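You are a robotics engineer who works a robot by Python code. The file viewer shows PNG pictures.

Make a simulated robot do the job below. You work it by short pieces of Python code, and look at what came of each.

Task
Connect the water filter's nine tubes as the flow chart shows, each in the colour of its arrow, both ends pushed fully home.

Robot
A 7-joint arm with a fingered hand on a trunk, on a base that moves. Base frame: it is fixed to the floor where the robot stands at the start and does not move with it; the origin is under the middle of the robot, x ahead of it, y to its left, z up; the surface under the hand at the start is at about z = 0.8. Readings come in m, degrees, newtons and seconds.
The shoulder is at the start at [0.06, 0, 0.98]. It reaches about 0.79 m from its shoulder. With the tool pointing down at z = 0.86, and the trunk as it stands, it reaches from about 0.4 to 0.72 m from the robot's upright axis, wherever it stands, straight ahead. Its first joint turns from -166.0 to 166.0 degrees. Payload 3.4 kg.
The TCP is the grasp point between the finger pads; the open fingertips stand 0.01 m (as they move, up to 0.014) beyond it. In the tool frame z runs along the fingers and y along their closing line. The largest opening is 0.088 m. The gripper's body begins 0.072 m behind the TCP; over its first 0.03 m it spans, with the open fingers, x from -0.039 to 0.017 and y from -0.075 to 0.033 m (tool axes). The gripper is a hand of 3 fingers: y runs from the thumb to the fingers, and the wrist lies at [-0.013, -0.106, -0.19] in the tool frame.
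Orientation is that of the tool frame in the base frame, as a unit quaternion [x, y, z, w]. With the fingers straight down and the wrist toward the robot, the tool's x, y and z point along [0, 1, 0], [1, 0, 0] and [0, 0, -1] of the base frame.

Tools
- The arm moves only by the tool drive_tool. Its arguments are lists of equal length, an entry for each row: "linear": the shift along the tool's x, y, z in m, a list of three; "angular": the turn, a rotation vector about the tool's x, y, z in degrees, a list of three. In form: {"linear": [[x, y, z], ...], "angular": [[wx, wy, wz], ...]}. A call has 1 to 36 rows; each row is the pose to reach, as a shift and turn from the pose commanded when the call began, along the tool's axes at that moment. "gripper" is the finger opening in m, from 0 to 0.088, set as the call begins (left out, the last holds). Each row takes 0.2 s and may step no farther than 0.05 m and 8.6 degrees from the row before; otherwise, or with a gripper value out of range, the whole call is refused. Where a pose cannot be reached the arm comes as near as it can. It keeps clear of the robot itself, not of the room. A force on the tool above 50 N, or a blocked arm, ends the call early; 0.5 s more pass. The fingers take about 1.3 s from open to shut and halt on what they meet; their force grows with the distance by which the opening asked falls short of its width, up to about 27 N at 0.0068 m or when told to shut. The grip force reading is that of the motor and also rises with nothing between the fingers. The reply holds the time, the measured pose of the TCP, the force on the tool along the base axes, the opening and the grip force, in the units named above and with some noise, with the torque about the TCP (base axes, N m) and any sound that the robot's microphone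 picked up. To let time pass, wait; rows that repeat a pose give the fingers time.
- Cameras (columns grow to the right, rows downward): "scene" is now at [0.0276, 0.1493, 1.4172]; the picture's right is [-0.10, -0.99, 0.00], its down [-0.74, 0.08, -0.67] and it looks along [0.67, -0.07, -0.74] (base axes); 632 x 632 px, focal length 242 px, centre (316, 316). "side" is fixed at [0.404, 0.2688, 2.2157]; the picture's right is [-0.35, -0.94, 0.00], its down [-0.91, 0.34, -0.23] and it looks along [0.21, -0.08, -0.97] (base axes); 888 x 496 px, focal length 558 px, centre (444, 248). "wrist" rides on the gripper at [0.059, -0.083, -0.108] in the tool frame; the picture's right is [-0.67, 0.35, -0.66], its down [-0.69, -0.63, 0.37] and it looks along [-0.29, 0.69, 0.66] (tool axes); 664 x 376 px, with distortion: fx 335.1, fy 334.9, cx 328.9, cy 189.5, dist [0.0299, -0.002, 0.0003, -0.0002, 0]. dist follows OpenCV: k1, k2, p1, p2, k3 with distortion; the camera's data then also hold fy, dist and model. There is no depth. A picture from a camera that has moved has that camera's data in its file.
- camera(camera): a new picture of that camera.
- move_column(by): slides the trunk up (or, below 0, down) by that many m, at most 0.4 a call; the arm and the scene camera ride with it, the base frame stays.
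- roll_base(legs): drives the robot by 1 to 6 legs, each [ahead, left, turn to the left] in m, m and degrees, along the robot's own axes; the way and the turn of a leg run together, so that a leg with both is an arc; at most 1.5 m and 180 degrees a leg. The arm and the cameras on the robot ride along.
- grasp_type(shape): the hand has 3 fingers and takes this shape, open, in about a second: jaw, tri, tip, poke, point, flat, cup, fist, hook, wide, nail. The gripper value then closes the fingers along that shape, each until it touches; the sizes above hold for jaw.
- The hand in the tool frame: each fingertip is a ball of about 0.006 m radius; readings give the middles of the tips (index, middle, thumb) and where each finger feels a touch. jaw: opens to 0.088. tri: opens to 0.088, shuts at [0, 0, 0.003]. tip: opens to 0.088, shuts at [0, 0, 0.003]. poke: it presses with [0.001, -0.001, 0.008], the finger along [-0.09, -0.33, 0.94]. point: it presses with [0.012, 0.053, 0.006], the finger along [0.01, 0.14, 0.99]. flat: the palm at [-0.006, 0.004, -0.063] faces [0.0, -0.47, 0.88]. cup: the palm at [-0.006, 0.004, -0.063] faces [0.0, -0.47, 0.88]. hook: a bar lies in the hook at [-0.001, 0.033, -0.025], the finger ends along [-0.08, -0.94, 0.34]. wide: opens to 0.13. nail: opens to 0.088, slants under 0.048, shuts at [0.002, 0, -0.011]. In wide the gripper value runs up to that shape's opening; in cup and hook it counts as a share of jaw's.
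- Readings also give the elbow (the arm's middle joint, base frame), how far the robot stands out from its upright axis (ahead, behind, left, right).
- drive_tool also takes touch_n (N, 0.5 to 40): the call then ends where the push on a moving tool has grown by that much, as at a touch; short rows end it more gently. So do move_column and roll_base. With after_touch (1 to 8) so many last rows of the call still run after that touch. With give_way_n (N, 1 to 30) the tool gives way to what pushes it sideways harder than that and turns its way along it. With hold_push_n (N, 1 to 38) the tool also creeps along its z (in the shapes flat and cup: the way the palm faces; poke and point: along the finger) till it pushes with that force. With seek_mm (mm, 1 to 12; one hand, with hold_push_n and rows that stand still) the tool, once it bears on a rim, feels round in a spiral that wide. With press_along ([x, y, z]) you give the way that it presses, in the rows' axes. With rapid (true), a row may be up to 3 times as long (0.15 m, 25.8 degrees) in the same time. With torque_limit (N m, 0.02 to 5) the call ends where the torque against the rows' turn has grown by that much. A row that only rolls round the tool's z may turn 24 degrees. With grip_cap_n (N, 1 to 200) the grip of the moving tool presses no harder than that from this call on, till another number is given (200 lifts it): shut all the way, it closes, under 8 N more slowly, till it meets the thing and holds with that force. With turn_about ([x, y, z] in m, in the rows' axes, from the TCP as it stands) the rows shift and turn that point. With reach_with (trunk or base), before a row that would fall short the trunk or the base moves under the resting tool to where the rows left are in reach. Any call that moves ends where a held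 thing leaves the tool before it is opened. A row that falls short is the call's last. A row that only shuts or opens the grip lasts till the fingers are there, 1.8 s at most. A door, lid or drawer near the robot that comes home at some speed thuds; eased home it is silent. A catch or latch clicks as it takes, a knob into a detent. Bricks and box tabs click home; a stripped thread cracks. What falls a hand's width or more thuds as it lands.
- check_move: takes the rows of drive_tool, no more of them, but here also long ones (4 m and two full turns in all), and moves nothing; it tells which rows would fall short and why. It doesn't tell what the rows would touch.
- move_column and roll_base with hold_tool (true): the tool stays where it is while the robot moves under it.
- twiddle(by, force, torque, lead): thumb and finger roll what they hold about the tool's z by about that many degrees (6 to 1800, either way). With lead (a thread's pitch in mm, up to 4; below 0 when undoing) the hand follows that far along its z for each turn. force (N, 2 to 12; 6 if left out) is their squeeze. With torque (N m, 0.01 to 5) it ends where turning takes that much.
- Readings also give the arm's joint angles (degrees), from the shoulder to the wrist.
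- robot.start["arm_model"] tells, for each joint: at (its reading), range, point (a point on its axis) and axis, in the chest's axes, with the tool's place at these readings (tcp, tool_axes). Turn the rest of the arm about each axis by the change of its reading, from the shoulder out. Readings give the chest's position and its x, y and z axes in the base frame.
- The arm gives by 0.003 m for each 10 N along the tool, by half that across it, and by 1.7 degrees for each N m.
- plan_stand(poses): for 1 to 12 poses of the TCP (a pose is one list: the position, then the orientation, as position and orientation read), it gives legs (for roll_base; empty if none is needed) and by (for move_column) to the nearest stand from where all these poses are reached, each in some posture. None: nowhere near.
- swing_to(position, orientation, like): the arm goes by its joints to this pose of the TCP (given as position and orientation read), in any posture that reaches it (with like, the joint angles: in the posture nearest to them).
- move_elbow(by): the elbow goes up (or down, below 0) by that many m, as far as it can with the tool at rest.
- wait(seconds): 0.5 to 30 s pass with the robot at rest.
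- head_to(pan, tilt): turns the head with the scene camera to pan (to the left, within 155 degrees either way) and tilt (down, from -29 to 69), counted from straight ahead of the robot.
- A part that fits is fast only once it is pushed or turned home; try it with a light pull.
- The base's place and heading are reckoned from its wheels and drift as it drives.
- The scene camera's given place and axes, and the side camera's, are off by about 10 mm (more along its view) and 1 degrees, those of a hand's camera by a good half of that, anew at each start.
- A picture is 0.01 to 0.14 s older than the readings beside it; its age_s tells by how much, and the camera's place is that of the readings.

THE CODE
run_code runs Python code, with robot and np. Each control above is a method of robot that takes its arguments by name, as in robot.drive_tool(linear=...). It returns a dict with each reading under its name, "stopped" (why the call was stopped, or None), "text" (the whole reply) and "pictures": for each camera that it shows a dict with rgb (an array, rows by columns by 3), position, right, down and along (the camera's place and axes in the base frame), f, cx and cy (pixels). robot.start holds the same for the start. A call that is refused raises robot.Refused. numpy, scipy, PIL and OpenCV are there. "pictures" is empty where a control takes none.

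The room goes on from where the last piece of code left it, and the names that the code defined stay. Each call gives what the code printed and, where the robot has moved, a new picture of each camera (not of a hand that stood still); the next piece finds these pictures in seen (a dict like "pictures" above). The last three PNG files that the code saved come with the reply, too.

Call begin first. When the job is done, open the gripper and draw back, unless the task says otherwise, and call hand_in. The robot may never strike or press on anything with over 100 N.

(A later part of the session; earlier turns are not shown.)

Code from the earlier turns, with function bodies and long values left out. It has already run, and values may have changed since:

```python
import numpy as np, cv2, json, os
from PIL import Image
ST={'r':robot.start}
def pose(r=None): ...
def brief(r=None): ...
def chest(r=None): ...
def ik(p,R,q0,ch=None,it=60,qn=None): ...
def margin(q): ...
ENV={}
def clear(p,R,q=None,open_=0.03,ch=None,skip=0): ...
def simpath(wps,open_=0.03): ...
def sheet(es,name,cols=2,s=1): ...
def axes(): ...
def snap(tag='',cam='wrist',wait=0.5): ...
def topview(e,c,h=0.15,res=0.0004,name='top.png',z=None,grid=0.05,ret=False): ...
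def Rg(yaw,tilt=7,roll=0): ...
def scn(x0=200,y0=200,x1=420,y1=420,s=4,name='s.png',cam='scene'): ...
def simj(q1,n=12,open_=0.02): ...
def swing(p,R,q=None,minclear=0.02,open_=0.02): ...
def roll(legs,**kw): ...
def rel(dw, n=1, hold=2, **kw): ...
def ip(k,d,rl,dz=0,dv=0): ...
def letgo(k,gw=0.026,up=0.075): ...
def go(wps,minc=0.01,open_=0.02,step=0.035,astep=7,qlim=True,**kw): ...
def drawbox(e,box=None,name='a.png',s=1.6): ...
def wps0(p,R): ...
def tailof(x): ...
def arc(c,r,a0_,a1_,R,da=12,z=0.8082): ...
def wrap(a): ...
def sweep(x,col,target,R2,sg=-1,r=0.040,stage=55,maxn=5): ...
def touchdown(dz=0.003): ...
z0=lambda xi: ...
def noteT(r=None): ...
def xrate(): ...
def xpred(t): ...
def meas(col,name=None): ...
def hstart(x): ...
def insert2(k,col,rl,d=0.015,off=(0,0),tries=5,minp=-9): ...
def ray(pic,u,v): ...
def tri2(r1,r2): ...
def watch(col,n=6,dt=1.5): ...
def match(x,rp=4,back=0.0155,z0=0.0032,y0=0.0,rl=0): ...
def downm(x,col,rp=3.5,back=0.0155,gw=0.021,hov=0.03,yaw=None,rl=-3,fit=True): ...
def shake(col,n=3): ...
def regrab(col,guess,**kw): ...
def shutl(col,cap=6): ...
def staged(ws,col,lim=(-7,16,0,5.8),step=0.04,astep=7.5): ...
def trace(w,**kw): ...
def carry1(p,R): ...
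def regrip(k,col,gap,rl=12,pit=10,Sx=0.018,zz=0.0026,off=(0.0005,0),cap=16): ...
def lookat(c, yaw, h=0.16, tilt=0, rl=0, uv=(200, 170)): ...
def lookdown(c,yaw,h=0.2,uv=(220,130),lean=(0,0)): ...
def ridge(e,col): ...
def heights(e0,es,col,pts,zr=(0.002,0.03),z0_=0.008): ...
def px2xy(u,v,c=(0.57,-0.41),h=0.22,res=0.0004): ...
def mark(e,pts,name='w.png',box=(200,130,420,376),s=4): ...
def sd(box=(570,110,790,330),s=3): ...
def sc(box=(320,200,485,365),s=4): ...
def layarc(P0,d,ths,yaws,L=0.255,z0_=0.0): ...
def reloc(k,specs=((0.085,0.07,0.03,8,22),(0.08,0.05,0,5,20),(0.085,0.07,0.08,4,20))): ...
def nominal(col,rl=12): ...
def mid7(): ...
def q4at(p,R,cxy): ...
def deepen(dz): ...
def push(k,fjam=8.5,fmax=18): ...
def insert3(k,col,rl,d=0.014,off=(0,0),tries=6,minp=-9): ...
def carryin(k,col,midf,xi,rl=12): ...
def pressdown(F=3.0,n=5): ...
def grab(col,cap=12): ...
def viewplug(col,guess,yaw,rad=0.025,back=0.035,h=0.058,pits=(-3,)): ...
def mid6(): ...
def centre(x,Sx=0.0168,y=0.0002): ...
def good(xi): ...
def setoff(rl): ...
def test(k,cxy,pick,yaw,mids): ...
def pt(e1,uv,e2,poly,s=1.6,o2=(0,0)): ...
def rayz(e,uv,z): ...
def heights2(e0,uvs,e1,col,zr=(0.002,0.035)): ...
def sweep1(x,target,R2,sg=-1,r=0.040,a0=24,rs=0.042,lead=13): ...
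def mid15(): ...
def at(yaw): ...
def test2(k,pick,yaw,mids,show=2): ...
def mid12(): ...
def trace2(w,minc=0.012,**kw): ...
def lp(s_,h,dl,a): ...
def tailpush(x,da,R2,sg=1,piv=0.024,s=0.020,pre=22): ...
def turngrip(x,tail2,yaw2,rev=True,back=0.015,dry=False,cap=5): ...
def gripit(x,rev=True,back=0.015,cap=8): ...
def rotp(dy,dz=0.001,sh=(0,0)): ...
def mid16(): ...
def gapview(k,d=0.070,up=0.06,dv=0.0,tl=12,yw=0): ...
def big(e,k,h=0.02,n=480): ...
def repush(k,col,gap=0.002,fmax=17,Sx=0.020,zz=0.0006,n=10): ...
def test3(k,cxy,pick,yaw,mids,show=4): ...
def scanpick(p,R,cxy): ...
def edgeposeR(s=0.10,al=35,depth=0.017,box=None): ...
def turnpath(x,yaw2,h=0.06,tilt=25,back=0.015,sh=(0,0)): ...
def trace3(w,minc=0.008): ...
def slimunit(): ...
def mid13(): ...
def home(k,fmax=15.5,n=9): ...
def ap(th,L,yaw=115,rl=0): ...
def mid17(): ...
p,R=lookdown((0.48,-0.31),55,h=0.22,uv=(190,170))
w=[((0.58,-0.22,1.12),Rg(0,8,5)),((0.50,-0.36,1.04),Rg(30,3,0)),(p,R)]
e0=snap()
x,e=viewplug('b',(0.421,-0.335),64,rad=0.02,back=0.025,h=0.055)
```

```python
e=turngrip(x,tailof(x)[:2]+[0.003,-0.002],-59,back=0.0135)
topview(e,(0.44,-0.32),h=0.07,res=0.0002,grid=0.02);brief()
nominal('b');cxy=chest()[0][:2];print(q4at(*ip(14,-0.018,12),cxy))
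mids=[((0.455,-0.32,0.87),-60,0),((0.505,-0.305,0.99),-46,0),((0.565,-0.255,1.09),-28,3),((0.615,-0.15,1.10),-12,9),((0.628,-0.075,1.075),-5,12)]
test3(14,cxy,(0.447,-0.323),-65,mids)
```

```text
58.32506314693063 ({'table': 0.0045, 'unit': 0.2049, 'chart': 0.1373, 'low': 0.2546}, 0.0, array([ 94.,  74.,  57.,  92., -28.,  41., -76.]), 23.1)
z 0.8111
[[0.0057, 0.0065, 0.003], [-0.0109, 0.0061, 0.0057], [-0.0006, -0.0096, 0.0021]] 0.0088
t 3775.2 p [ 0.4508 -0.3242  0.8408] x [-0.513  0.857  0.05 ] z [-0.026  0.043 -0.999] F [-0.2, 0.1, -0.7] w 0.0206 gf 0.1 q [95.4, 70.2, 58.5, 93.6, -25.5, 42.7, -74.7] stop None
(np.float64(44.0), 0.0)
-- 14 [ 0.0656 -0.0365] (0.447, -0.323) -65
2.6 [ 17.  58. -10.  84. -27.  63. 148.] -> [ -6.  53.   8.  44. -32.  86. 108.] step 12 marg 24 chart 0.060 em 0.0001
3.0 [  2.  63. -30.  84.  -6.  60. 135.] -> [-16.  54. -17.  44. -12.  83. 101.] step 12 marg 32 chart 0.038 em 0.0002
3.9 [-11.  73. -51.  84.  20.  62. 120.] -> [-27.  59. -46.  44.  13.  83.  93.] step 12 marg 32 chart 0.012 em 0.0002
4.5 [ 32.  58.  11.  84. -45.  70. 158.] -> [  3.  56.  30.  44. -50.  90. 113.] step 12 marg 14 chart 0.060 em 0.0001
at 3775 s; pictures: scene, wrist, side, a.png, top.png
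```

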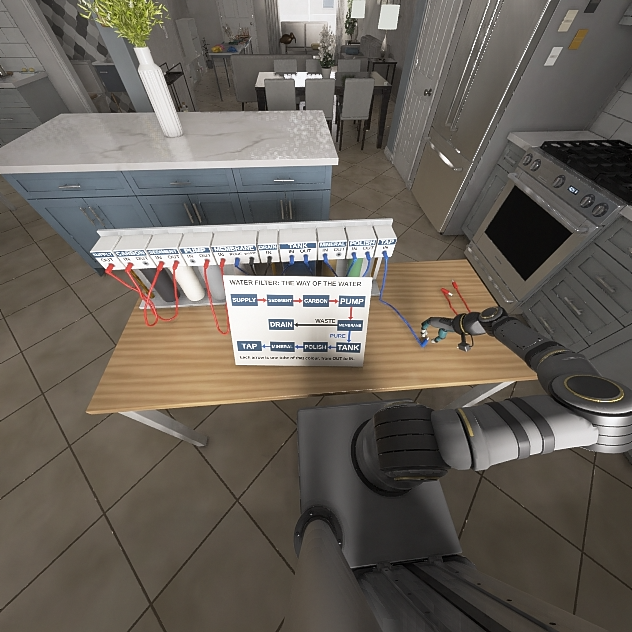

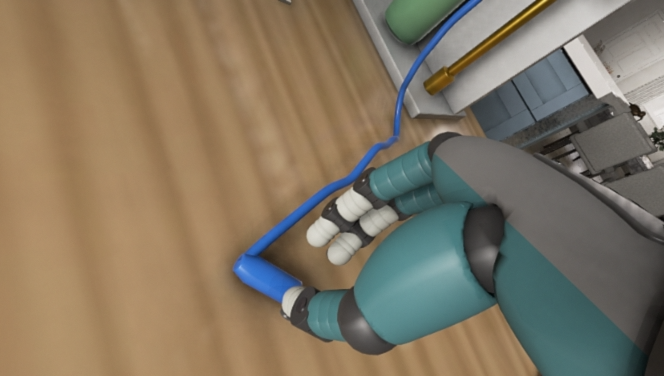

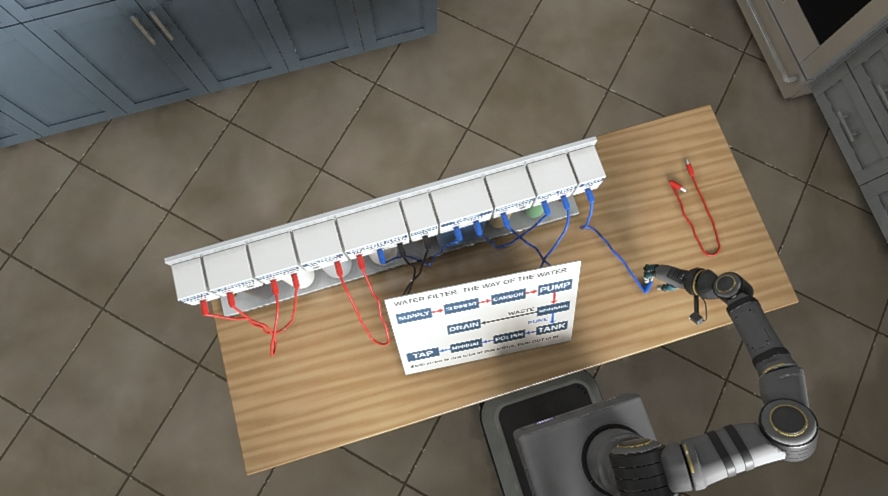

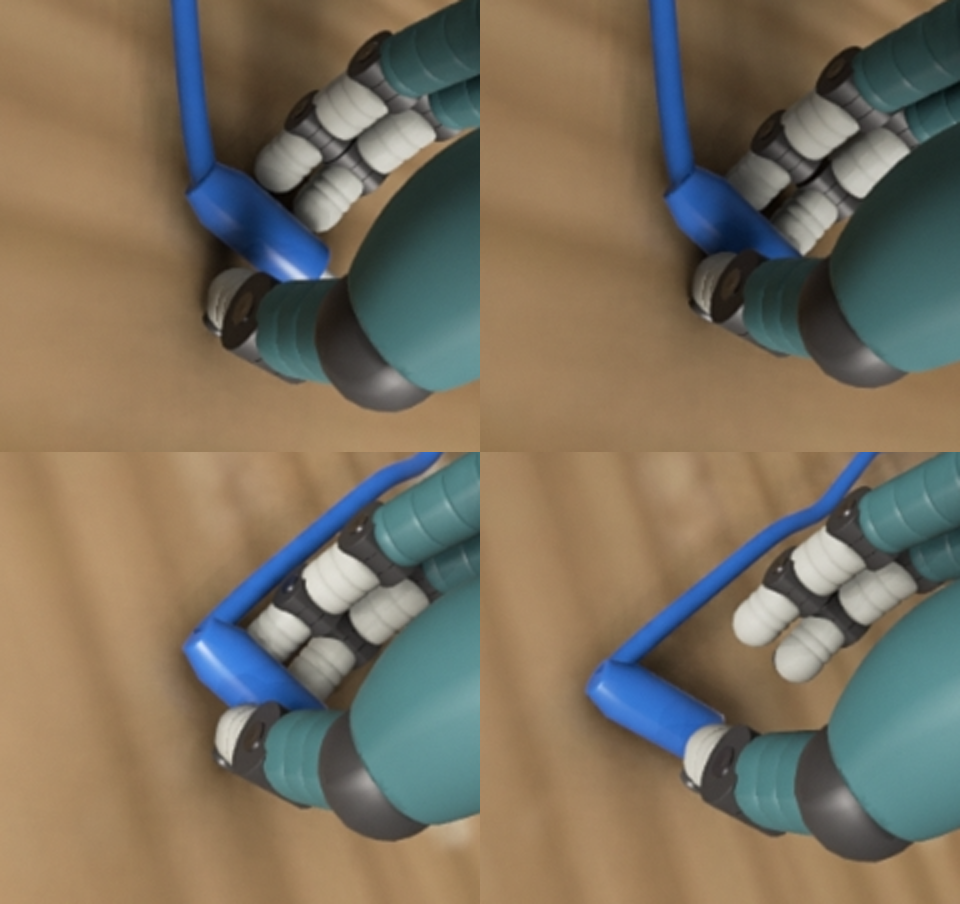

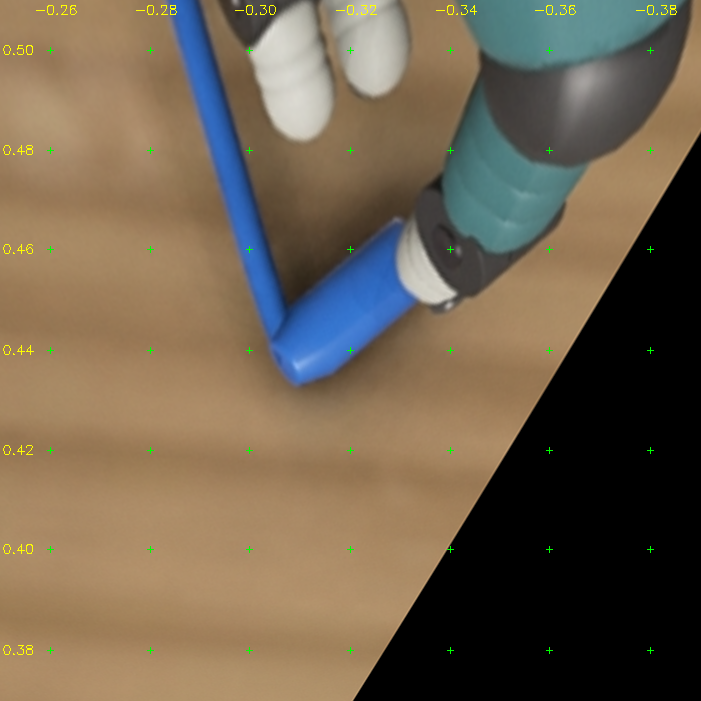

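```python
w=[((0.46,-0.33,0.95),Rg(100,3,0)),((0.50,-0.30,1.12),Rg(50,3,0))];print(simpath(w));go(w,qlim=False)
p=np.array([0.54,-0.12,1.19]);R=Rg(-5,8,0)
swing(p,R,q=ik(p,R,[5,15,10,80,-40,88,105])[0])
reloc(14,specs=((0.085,0.07,0.06,8,22),(0.085,0.07,0.0,8,22),(0.08,0.065,-0.04,3,20),(0.10,0.06,0.02,-3,22)))
nominal('b')
def mid14(): return [((0.457,-0.318,0.87),Rg(-55,4,0)),((0.505,-0.305,0.99),Rg(-44,4,0)),((0.565,-0.255,1.09),Rg(-28,4,3)),((0.615,-0.15,1.10),Rg(-12,4,9)),((0.630,-0.07,1.08),Rg(-5,4,12)),ip(14,0.035,12,0.014,-0.002)]
go([ip(14,0.05,12,0.05)],minc=0.006,qlim=False)
trace3(mid14()[::-1])
x,e=viewplug('b',(0.459,-0.334),-55,rad=0.012,back=0.025,h=0.05);brief();topview(e,(0.45,-0.32),h=0.05,res=0.0002,grid=0.02)
```

```text
({'table': 0.0572, 'unit': 0.1806, 'chart': 0.1757, 'low': 0.2464}, 0.0001, array([ 98.,   3.,  65., 105.,  -5.,  36.,   8.]), 36.2)
t 3781.0 p [ 0.5409 -0.1197  1.1889] x [ 0.987 -0.083  0.14 ] z [ 0.139 -0.012 -0.99 ] F [0.2, 0.2, -0.1] w 0.0198 gf 0.1 q [10.4, 9.2, 19.7, 84.6, -40.8, 88.0, 105.7] stop None
ports seen [14]
shift mm/deg [ 0.47 -1.49  0.01  0.  ] sd [0.38 0.39 0.7  0.02] rms px 0.00
ports seen [14]
shift mm/deg [ 0.02 -0.18  0.    0.  ] sd [0.33 0.5  0.7  0.02] rms px 0.00
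[14]
[14]
[14]
[14]
reloc 4 views shift [ 0.22 -0.37 -0.04 -0.  ] sd [0.38 0.38 0.49 0.3 ] px 0.02 last dv [ 0.2  0.2 -0. ]
[ 0.0007 -0.002  -0.0001] [ 0.7021 -0.0455  1.0216] -3.418158543227041
[ 0.635 -0.044  1.04 ] [3.8, 36.9, 21.4, 70.9, -38.4, 80.1, 116.6] {'table': 0.2288, 'unit': 0.0568, 'chart': 0.0524, 'low': 0.0832} t 3791.7
[ 0.63 -0.07  1.08] [6.0, 34.9, 20.9, 65.9, -36.9, 85.4, 109.9] {'table': 0.2693, 'unit': 0.0594, 'chart': 0.061, 'low': 0.1094} t 3792.7
[ 0.615 -0.15   1.1  ] [11.5, 33.5, 16.3, 64.1, -36.9, 87.0, 106.3] {'table': 0.2921, 'unit': 0.0738, 'chart': 0.0781, 'low': 0.1338} t 3793.8
[ 0.565 -0.255  1.09 ] [19.4, 31.7, 11.7, 69.9, -39.7, 86.8, 112.5] {'table': 0.2825, 'unit': 0.1104, 'chart': 0.1222, 'low': 0.1724} t 3794.9
[ 0.505 -0.305  0.99 ] [24.6, 35.3, 7.9, 83.9, -40.8, 78.3, 129.6] {'table': 0.1859, 'unit': 0.0806, 'chart': 0.093, 'low': 0.1699} t 3796.3
[ 0.457 -0.318  0.87 ] [25.1, 46.5, 2.6, 90.8, -39.2, 66.2, 144.3] {'table': 0.0621, 'unit': 0.1004, 'chart': 0.0638, 'low': 0.1425} t 3797.7
[  1.7882   0.4575  -0.332  -54.    ]
  [  0.4575  -0.3329   0.8065 -50.6706   3.6898] -> [  0.458   -0.3329   0.8073 -49.2741   0.9847] res 0.38 w 0.86 c 22.9 low 0.1
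in hand S [18.5 -0.  47. ] yaw -5.8 pitch 4.0
t 3799.0 p [ 0.4453 -0.3144  0.8533] x [ 0.57  -0.817  0.088] z [ 0.051 -0.071 -0.996] F [0.1, 0.2, 0.4] w 0.0198 gf 0.1 q [24.3, 46.4, 1.4, 95.0, -40.7, 61.8, 147.8] stop None
at 3799 s; pictures: scene, wrist, side, a.png, fit.png, top.png
```

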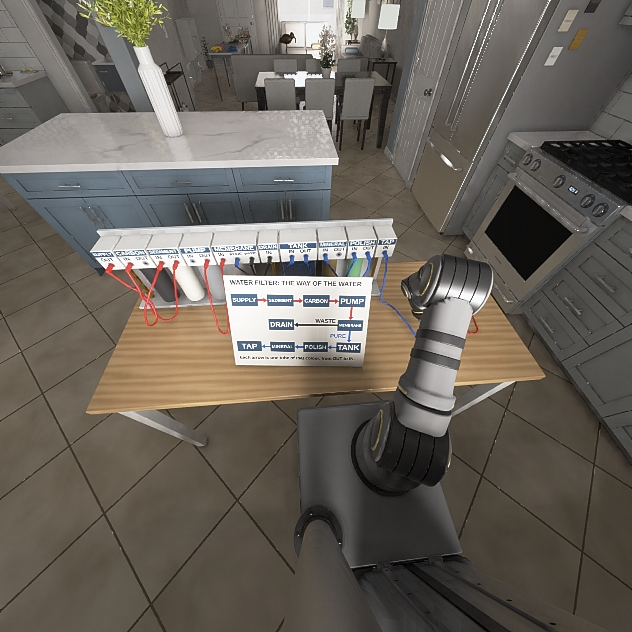

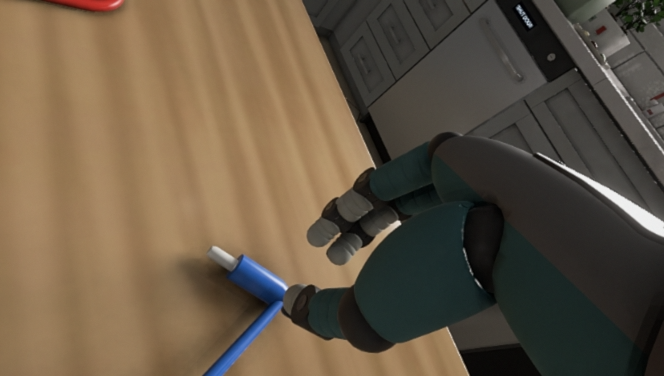

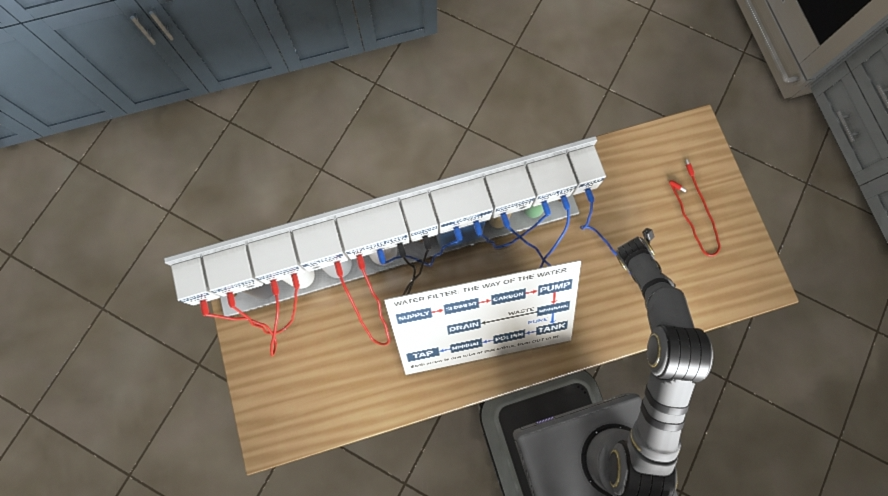

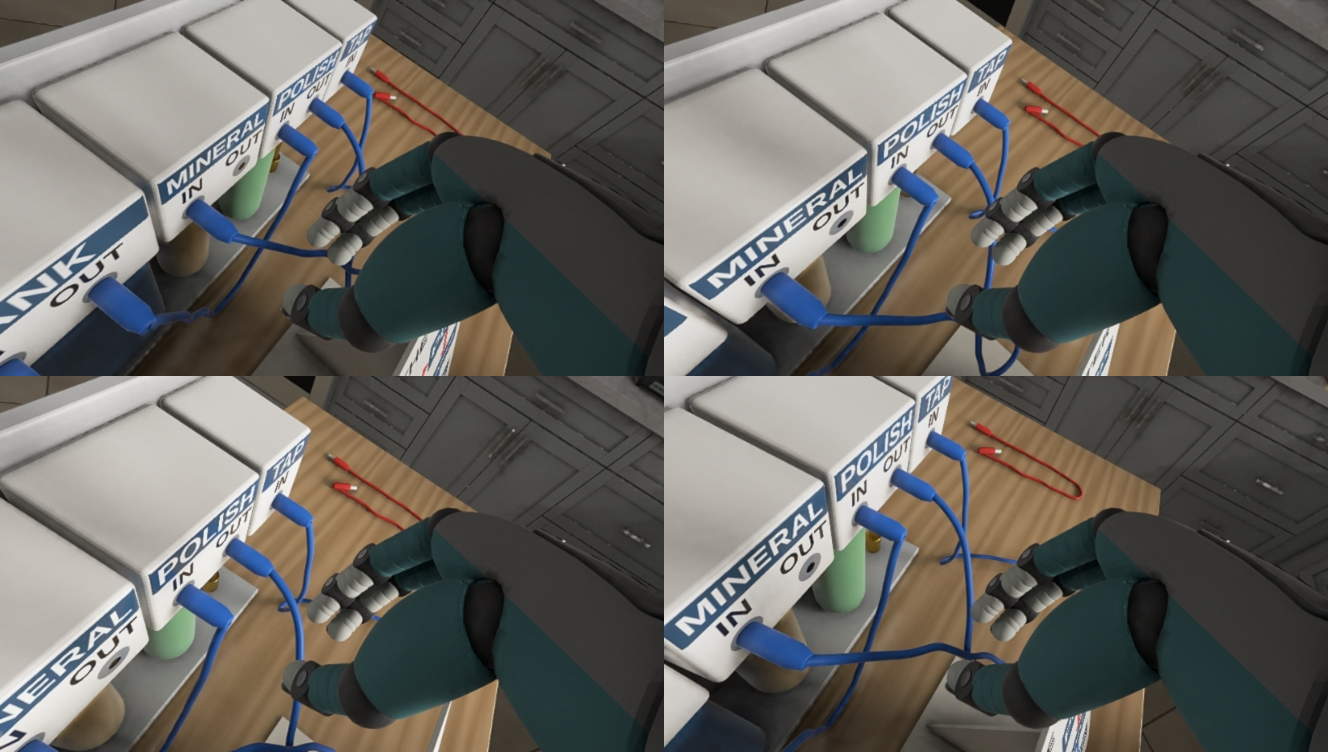

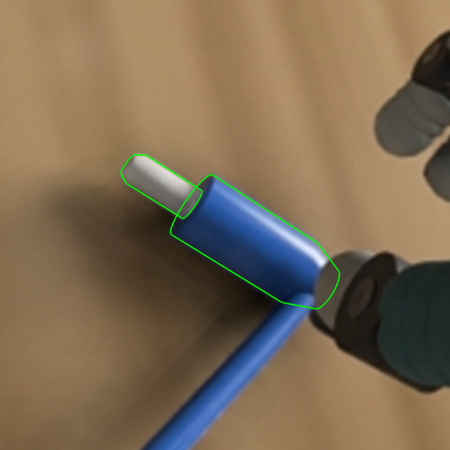

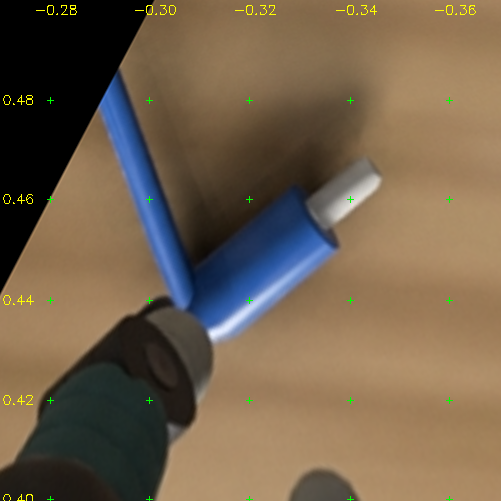

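```python
x=downm(x,'b',rp=5.5,rl=-1.5,gw=0.021,back=0.0155,yaw=-56)
```

```text
down z 0.8111 q [24.3, 55.2, 1.1, 89.3, -42.7, 61.0, 151.1] touch [None, [-0.0127, 0.0157, 0.01], None]
  [  0.4589  -0.333    0.8075 -34.2213  19.273 ] -> [  0.4587  -0.3322   0.8076 -48.7585   1.2456] res 0.21 w 0.78 c 20.1 low 0.2
in hand S [14.4 -3.2  4.3] yaw -7.2 pitch 3.9
at 3803 s; pictures: scene, wrist, side, fit.png
```

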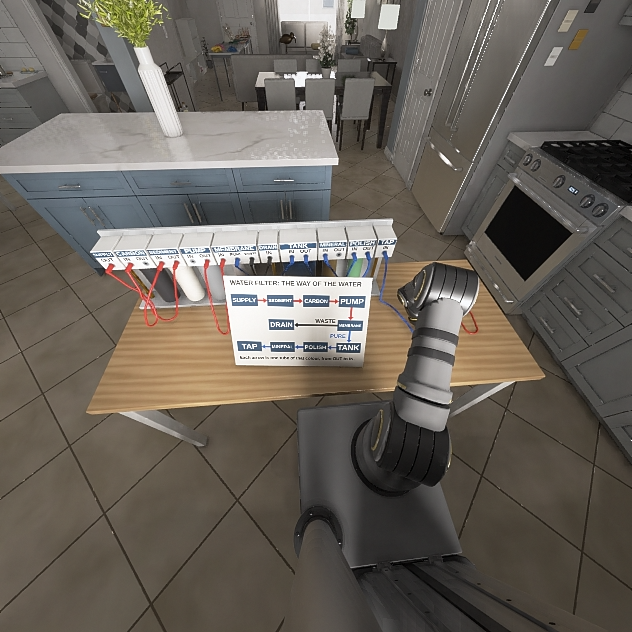

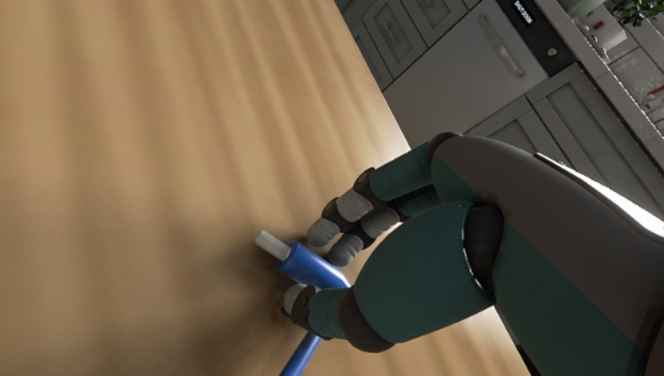

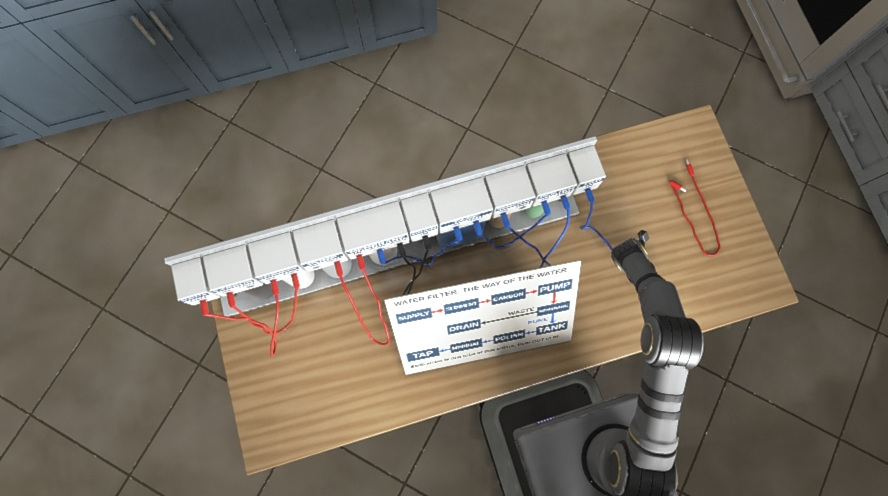

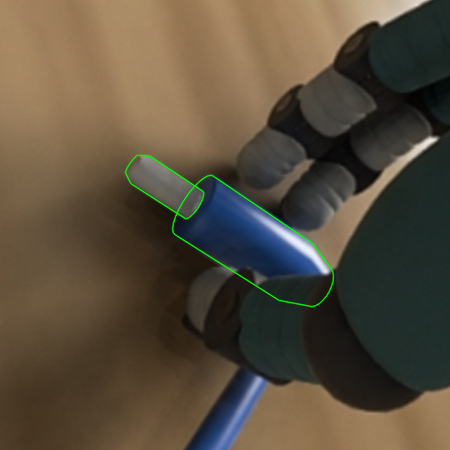

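```python
centre(x,Sx=0.0163,y=-0.0022); pressdown(3.0); xi=grab('b');print(xi,good(xi));brief()
if good(xi): carryin(14,'b',mid14,xi)
```

```text
z 0.8121 touch
pressed 2.5 z 0.8119 [None, [-0.0131, 0.0154, 0.0087], [-0.0042, -0.0185, 0.0097]]
press [-0.67, -0.19, 3.19] [[0.0047, 0.0052, 0.0032], [-0.01, 0.007, 0.0052], [-0.0006, -0.0077, 0.0032]]
  ih tip [30.4 -3.5  6.1] yaw -4.2 pitch 6.0 z0 2.9 Sx 15.5 ty -3.1 y0 -1.4 zt 2.8 res 0.19 w 0.74
z0 2.91
[ 0.0155 -0.0024  0.0045 -4.1575  5.9517] True
t 3812.4 p [ 0.4468 -0.3193  0.8143] x [ 0.558 -0.825  0.094] z [ 0.03  -0.093 -0.995] F [-0.4, 0.3, -0.2] w 0.0099 gf 11.8 q [23.9, 54.2, 1.0, 90.3, -42.4, 61.0, 151.2] stop None
3817.3 [2.4, 38.1, 19.8, 68.5, -37.3, 81.6, 118.9] [[0.0034, 0.0056, 0.0031], [-0.0104, 0.0063, 0.0027], [-0.0003, -0.0081, 0.0031]] None
  t 3818.1 tip [30.5 -4.7  4.5] yaw -6.6 pitch 2.2 z0 3.4 Sx 15.6 res 0.36 w 0.83 rate -0.49
  t 3819.6 tip [30.3 -4.2  5.1] yaw -5.2 pitch 3.9 z0 3.1 Sx 15.4 res 0.24 w 0.86 rate 0.50
  try 0 off [0. 0.] t 3823.6 tip [ 4.6 -0.7  0.8] F 0.6 stop
 tip [ 4.9 -0.6  0.7] F [-4.  -0.6 -0. ] gf 15.9 heard None tx [6.9, -9.8, 0.6] 
 tip [6.3 0.  0.6] F [-4.1 -0.6 -0.2] gf 15.7 heard None tx [7.1, -10.1, 1.5] 
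 tip [ 7.3 -1.5  1.7] F [-3.4 -0.2 -0.6] gf 16.4 heard None tx [7.4, -9.2, 1.0] 
 tip [ 8.5 -0.3  2.4] F [-6.1 -0.3 -1. ] gf 15.9 heard None tx [4.7, -10.0, 1.3] 
 tip [10.  -0.2  2.3] F [-7.2  0.3 -0.3] gf 16.2 heard None tx [5.7, -9.6, -0.3] 
 tip [11.5 -0.4  2.7] F [-8.9 -0.3  0.1] gf 15.8 heard None tx [4.9, -10.3, -0.3] 
 tip [12.  -0.5  1.3] F [-10.9  -0.3  -0.5] gf 15.9 heard None tx [5.1, -10.4, 0.2] 
 tip [11.7  0.3  0.1] F [-12.7  -0.6  -0.7] gf 16.2 heard None tx [5.7, -10.1, -0.4] 
 tip [14.7  0.1  0.8] F [-11.2   0.6   0.3] gf 16.2 heard None tx [1.9, -9.2, -0.9] 
 tip [15.2 -0.1  1.4] F [-14.7  -0.4  -0.5] gf 16.3 heard None tx [0.4, -8.9, -0.4] 
 tip [18.   1.2  1.9] F [-11.8   0.   -1. ] gf 15.9 heard snap tx [2.1, -9.6, -0.7] 
snap
more tip [18.   1.2  2. ] F [-11.    0.3  -0.9] gf 15.7 heard None tx [2.1, -10.5, -1.0] 
pull tip [14.9 -0.5  0.4] F [4.  0.9 0.2] gf 15.3 heard None tx [7.5, -8.5, 3.1] 
done
at 3840 s; pictures: scene, wrist, side, ih.png, a.png
```

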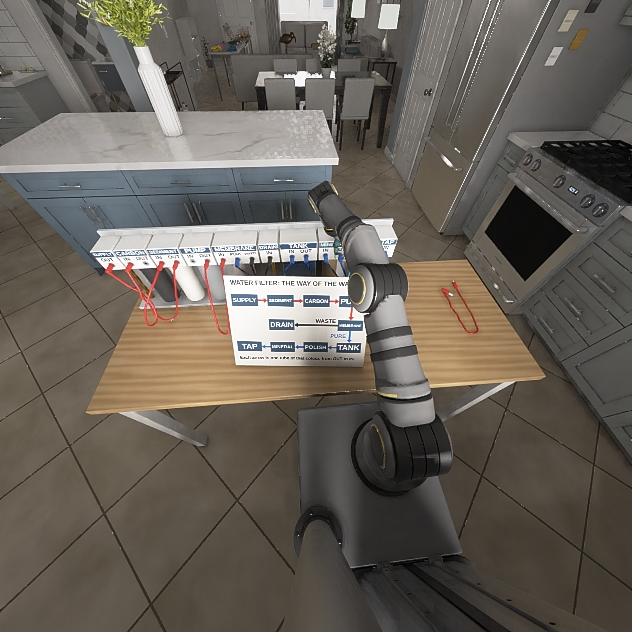

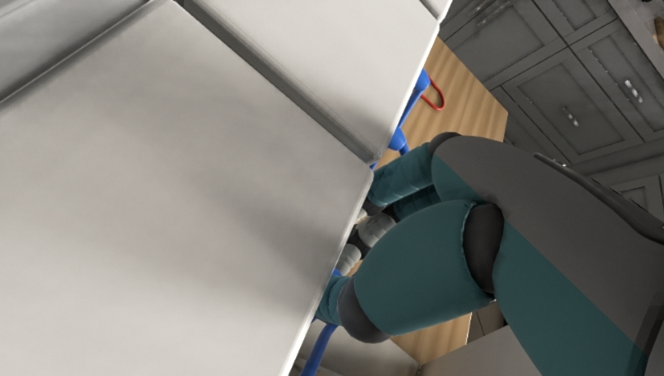

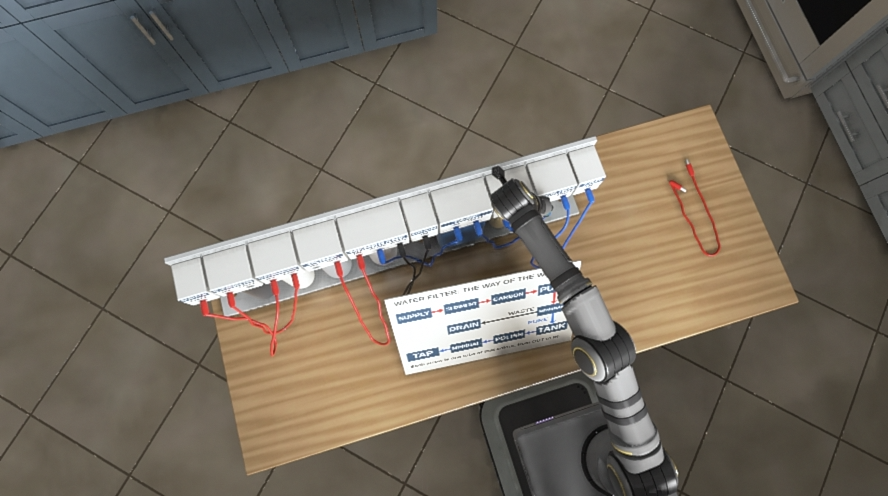

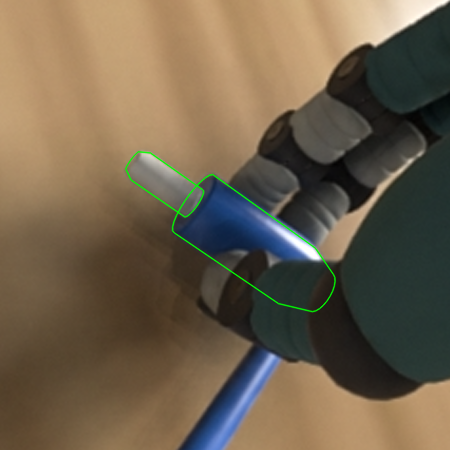

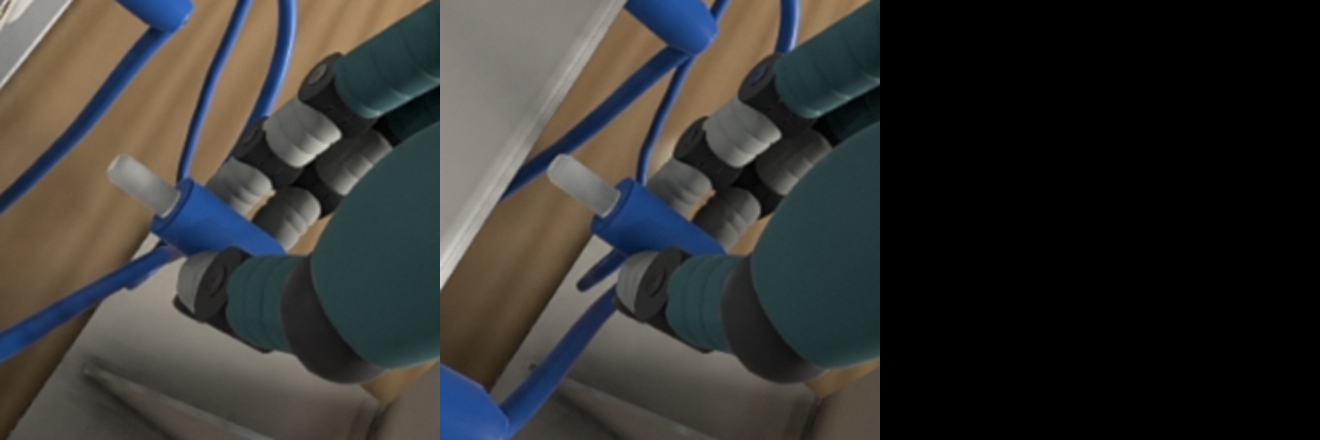

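```python
home(14); letgo(14,gw=0.022,up=0.05)
e=gapview(14,d=0.062,up=0.05,dv=0.03,tl=7); Image.fromarray(big(e,14)).save('a.png')
```

```text
tip [13.7  1.2  1.1] F [-1.3  0.9 -1.2] gf 16.2 heard None tx [7.2, -10.1, 2.4] 
 tip [15.8 -0.3  1. ] F [-4.1  0.1 -0.4] gf 16.2 heard None tx [5.2, -10.4, 0.1] 
 tip [17.1 -0.3  0.7] F [-7.3 -0.5 -0.3] gf 15.9 heard None tx [5.2, -9.5, 0.1] 
 tip [17.8 -0.1  0.9] F [-10.5  -1.5  -1.1] gf 15.8 heard None tx [5.6, -10.0, -1.1] 
 tip [18.6 -0.   1.2] F [-13.8  -1.4  -1.4] gf 16.2 heard None tx [4.9, -9.7, -0.8] 
 tip [19.3 -0.2  0.7] F [-17.5  -1.1  -0.4] gf 15.9 heard None tx [5.1, -9.6, -2.0] 
 tip [16.5 -0.1  0.6] F [-8.3 -0.   0.7] gf 16.2 heard None tx [4.8, -10.4, 0.1] 
cam to face 0.0144
at 3851 s; pictures: scene, wrist, side, a.png
```

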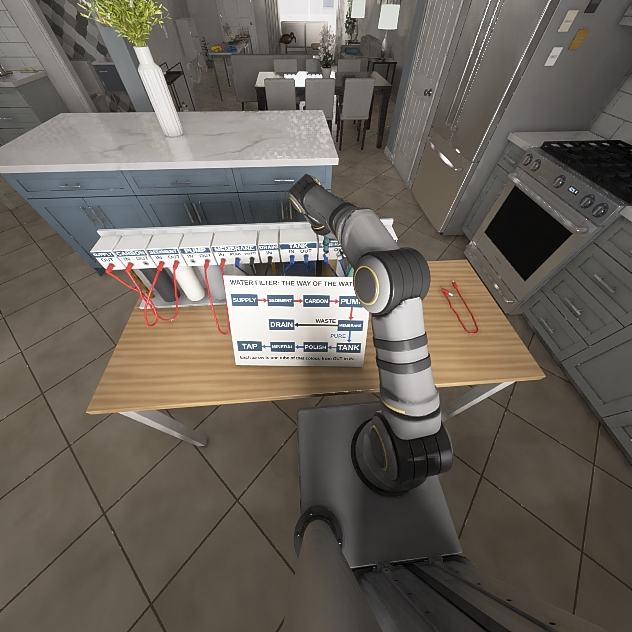

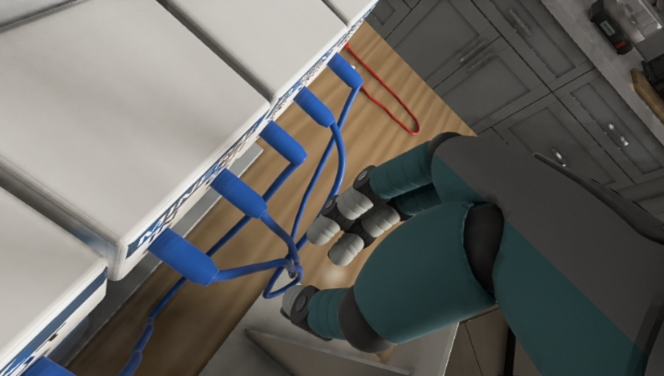

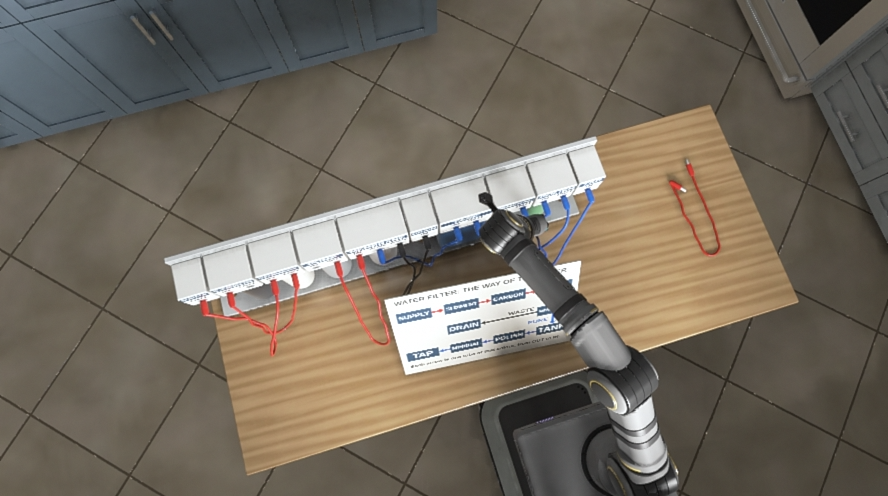

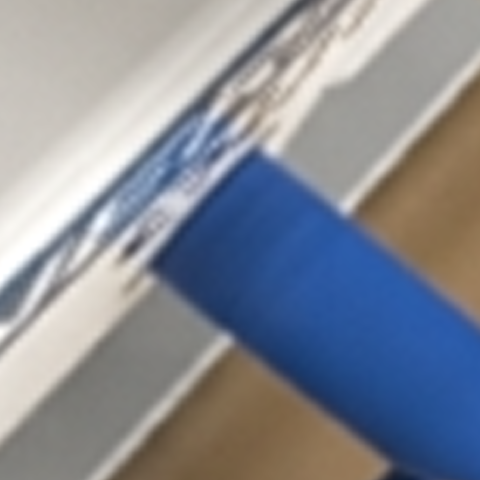

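```python
ims=[]
for k in (12,11,10,9,8):
    try:
        e=gapview(k,d=0.062,up=0.05,dv=0.03,tl=7); im=big(e,k).copy(); cv2.putText(im,str(k),(10,30),0,1,(255,255,0),2); ims.append(im); print(k,ST['r']['joint angles'])
    except Exception as ex: print(k,'ERR',str(ex)[:300]); break
sheet(ims,'a.png',3)
```

```text
cam to face 0.0185
12 [-20.6, 50.7, 15.7, 42.4, -40.3, 98.0, 123.2]
UNSAFE ({'table': 0.2629, 'unit': 0.0496, 'chart': 0.0561, 'low': 0.0989}, 0.0063, array([-30.,  70.,  17.,   7., -46., 111., 116.]), 3.6)
11 ERR
at 3853 s; pictures: scene, wrist, side, a.png
```

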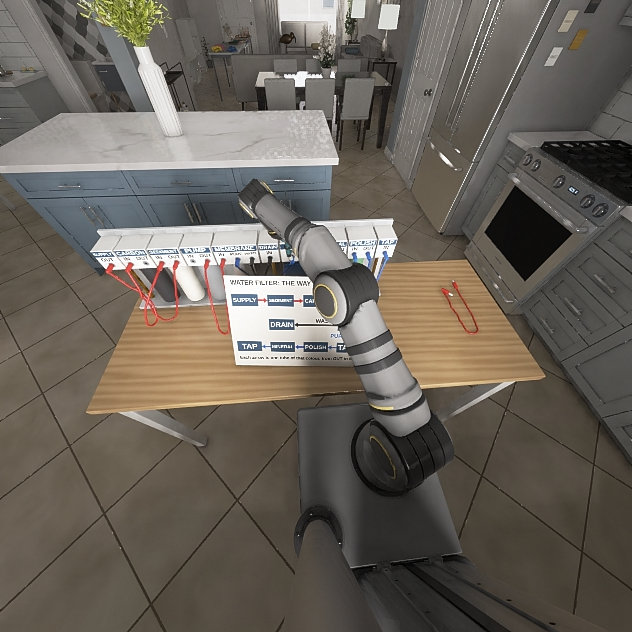

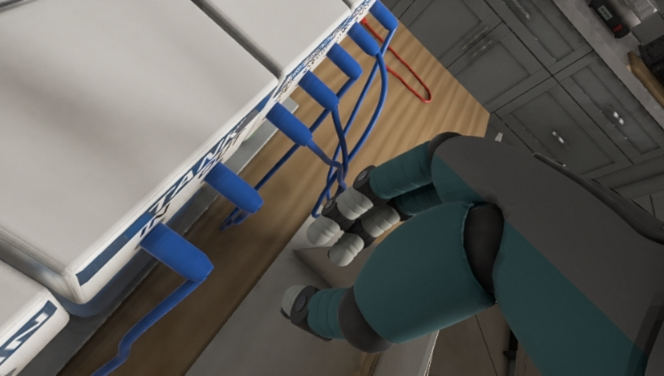

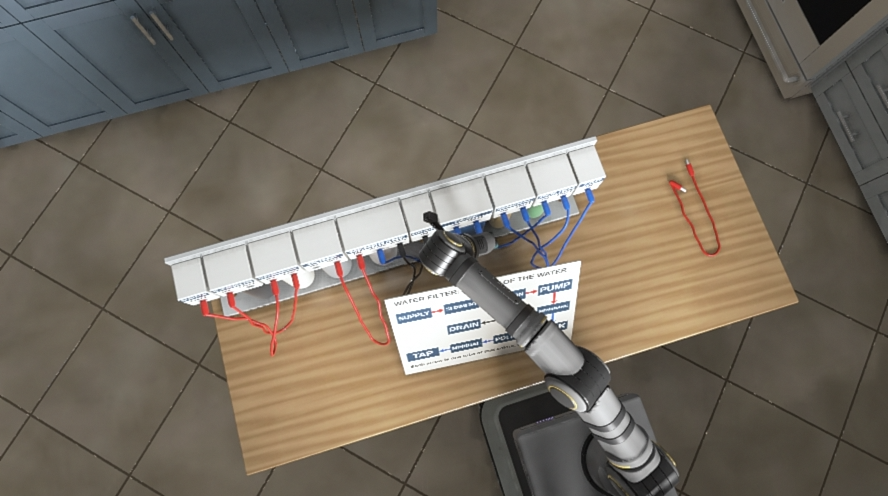

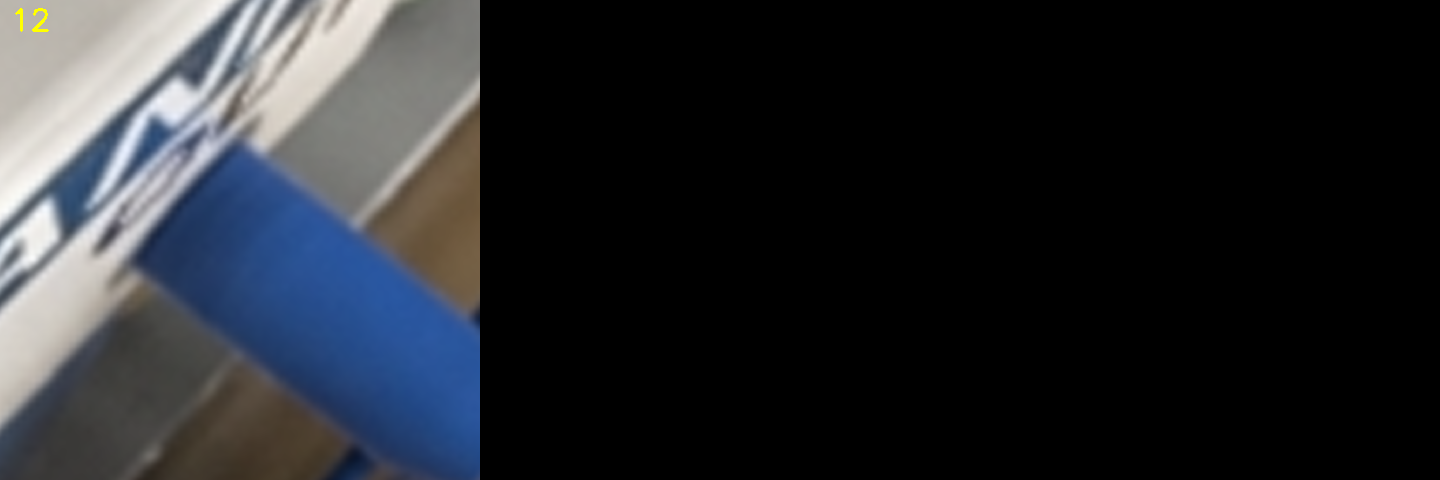

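```python
e=snap(); sheet([big(e,11),big(e,12)],'a.png',2)
N,V,Z=axes(); p,R=pose()
go([(p-N*0.03+Z*0.05,R),((0.55,-0.05,1.19),Rg(-5,8,0))],qlim=False); brief()
print(ENV)
```

```text
t 3855.6 p [ 0.5505 -0.051   1.1915] x [ 0.986 -0.088  0.139] z [ 0.139 -0.006 -0.99 ] F [0.1, -0.5, 0.0] w 0.0213 gf 0.0 q [-5.0, 14.0, 13.9, 78.1, -40.1, 94.8, 112.3] stop None
{'table': (array([0.602 , 0.0469, 0.775 ]), array([[ 0.9978,  0.0663,  0.    ],
       [-0.0663,  0.9978, -0.    ],
       [-0.    ,  0.    ,  1.    ]]), array([0.287, 0.72 , 0.02 ])), 'unit': (array([0.7638, 0.2335, 0.935 ]), array([[ 0.9982,  0.0596,  0.    ],
       [-0.0596,  0.9982, -0.    ],
       [-0.    ,  0.    ,  1.    ]]), array([0.045, 0.478, 0.137])), 'chart': (array([0.4955, 0.1107, 0.932 ]), array([[ 0.116 ,  0.4936,  0.8619],
       [ 0.9932, -0.0577, -0.1007],
       [ 0.    ,  0.8678, -0.4969]]), array([0.2125, 0.1521, 0.003 ])), 'low': (array([0.7741, 0.268 , 0.895 ]), array([[ 0.9982,  0.0602,  0.    ],
       [-0.0602,  0.9982, -0.    ],
       [-0.    ,  0.    ,  1.    ]]), array([0.037, 0.443, 0.095]))}
at 3856 s; pictures: scene, wrist, side, a.png
```

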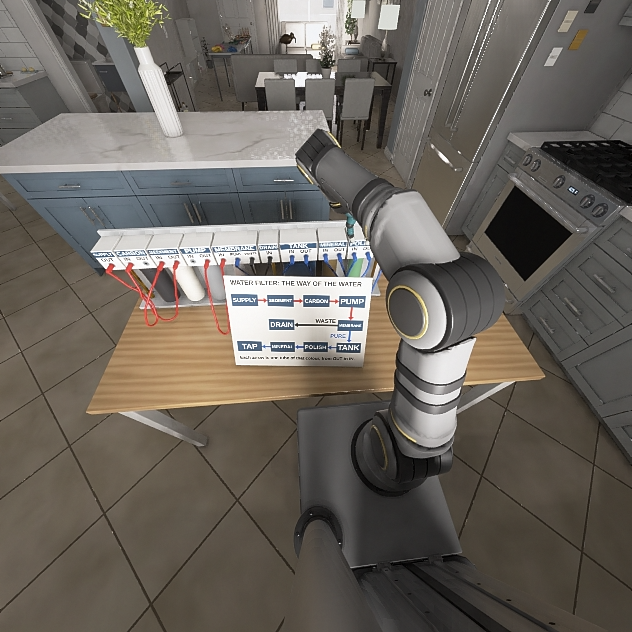

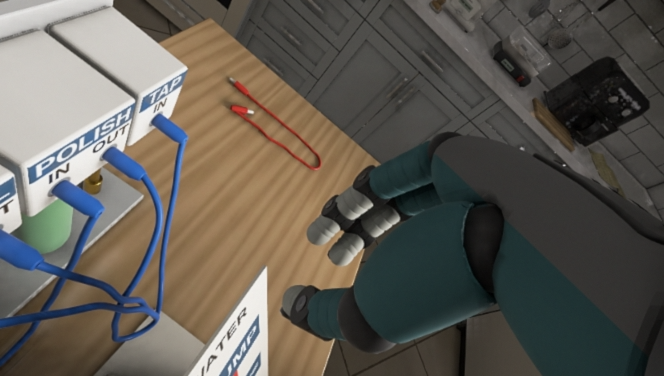

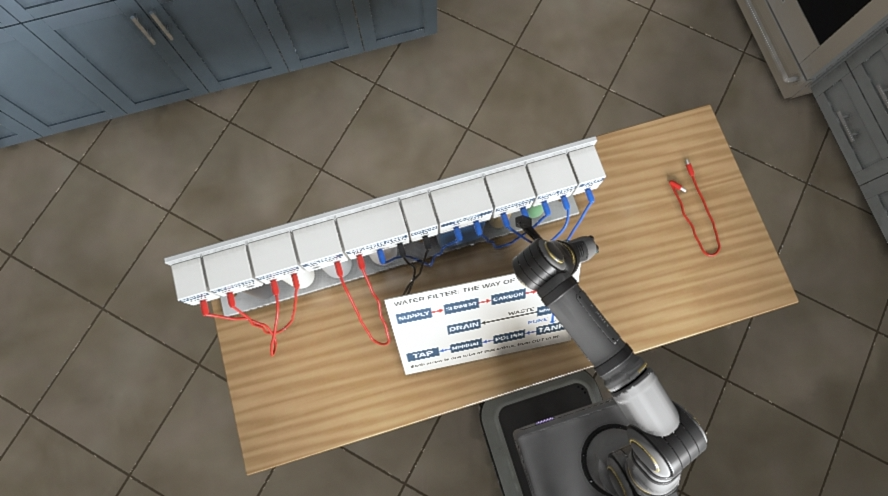

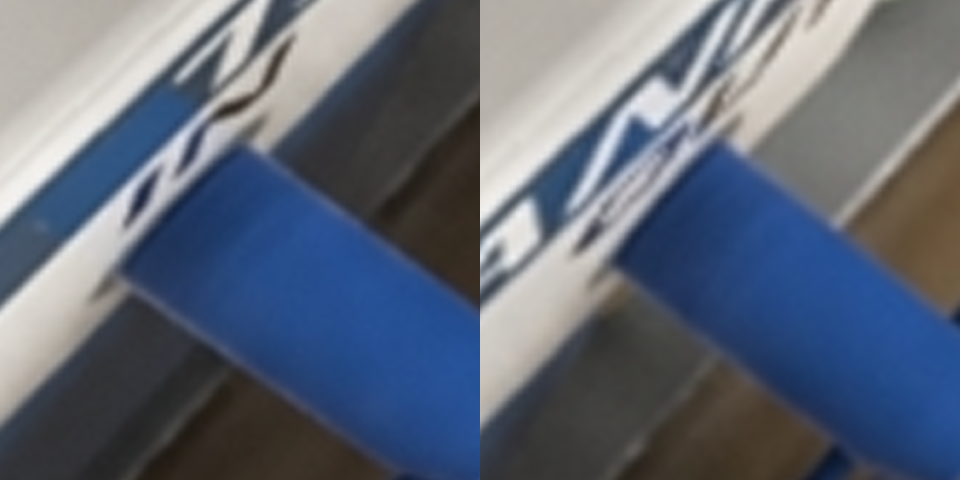

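```python
roll([[-0.008,0,0],[0.0,-0.097,0]])
pC,RC=edgeposeR(); print(pC,RC.round(2))
p0_=pC-0.08*RC[:,2]
q,er=ik(p0_,RC,[73,42,40,112,27,47,-24]); print(q.round(0),er,margin(q),clear(p0_,RC,q,0.045))
print(simj(q,20,0.045)[0]); print(pose()[0],ST['r']['joint angles'])
e=scn(); drawbox(e,name='a.png')
```

```text
roll stop: None None
chest [ 0.0532 -0.1305  1.1084] hdg -3.01
[ 0.4477 -0.0831  0.8883] [[ 0.47  0.86 -0.19]
 [ 0.52 -0.1   0.85]
 [ 0.71 -0.5  -0.5 ]]
[ 71.  39.  46. 122.  33.  36. -24.] 0.00018432209910362063 24.66326449492169 {'table': 0.104, 'unit': 0.1717, 'chart': 0.0453, 'low': 0.1897}
{'table': 0.1041, 'unit': 0.1266, 'chart': 0.0307, 'low': 0.1699}
[ 0.5398 -0.1479  1.1907] [-5.0, 14.0, 13.9, 78.0, -40.2, 94.9, 112.3]
at 3858 s; pictures: scene, wrist, side, s.png, a.png
```

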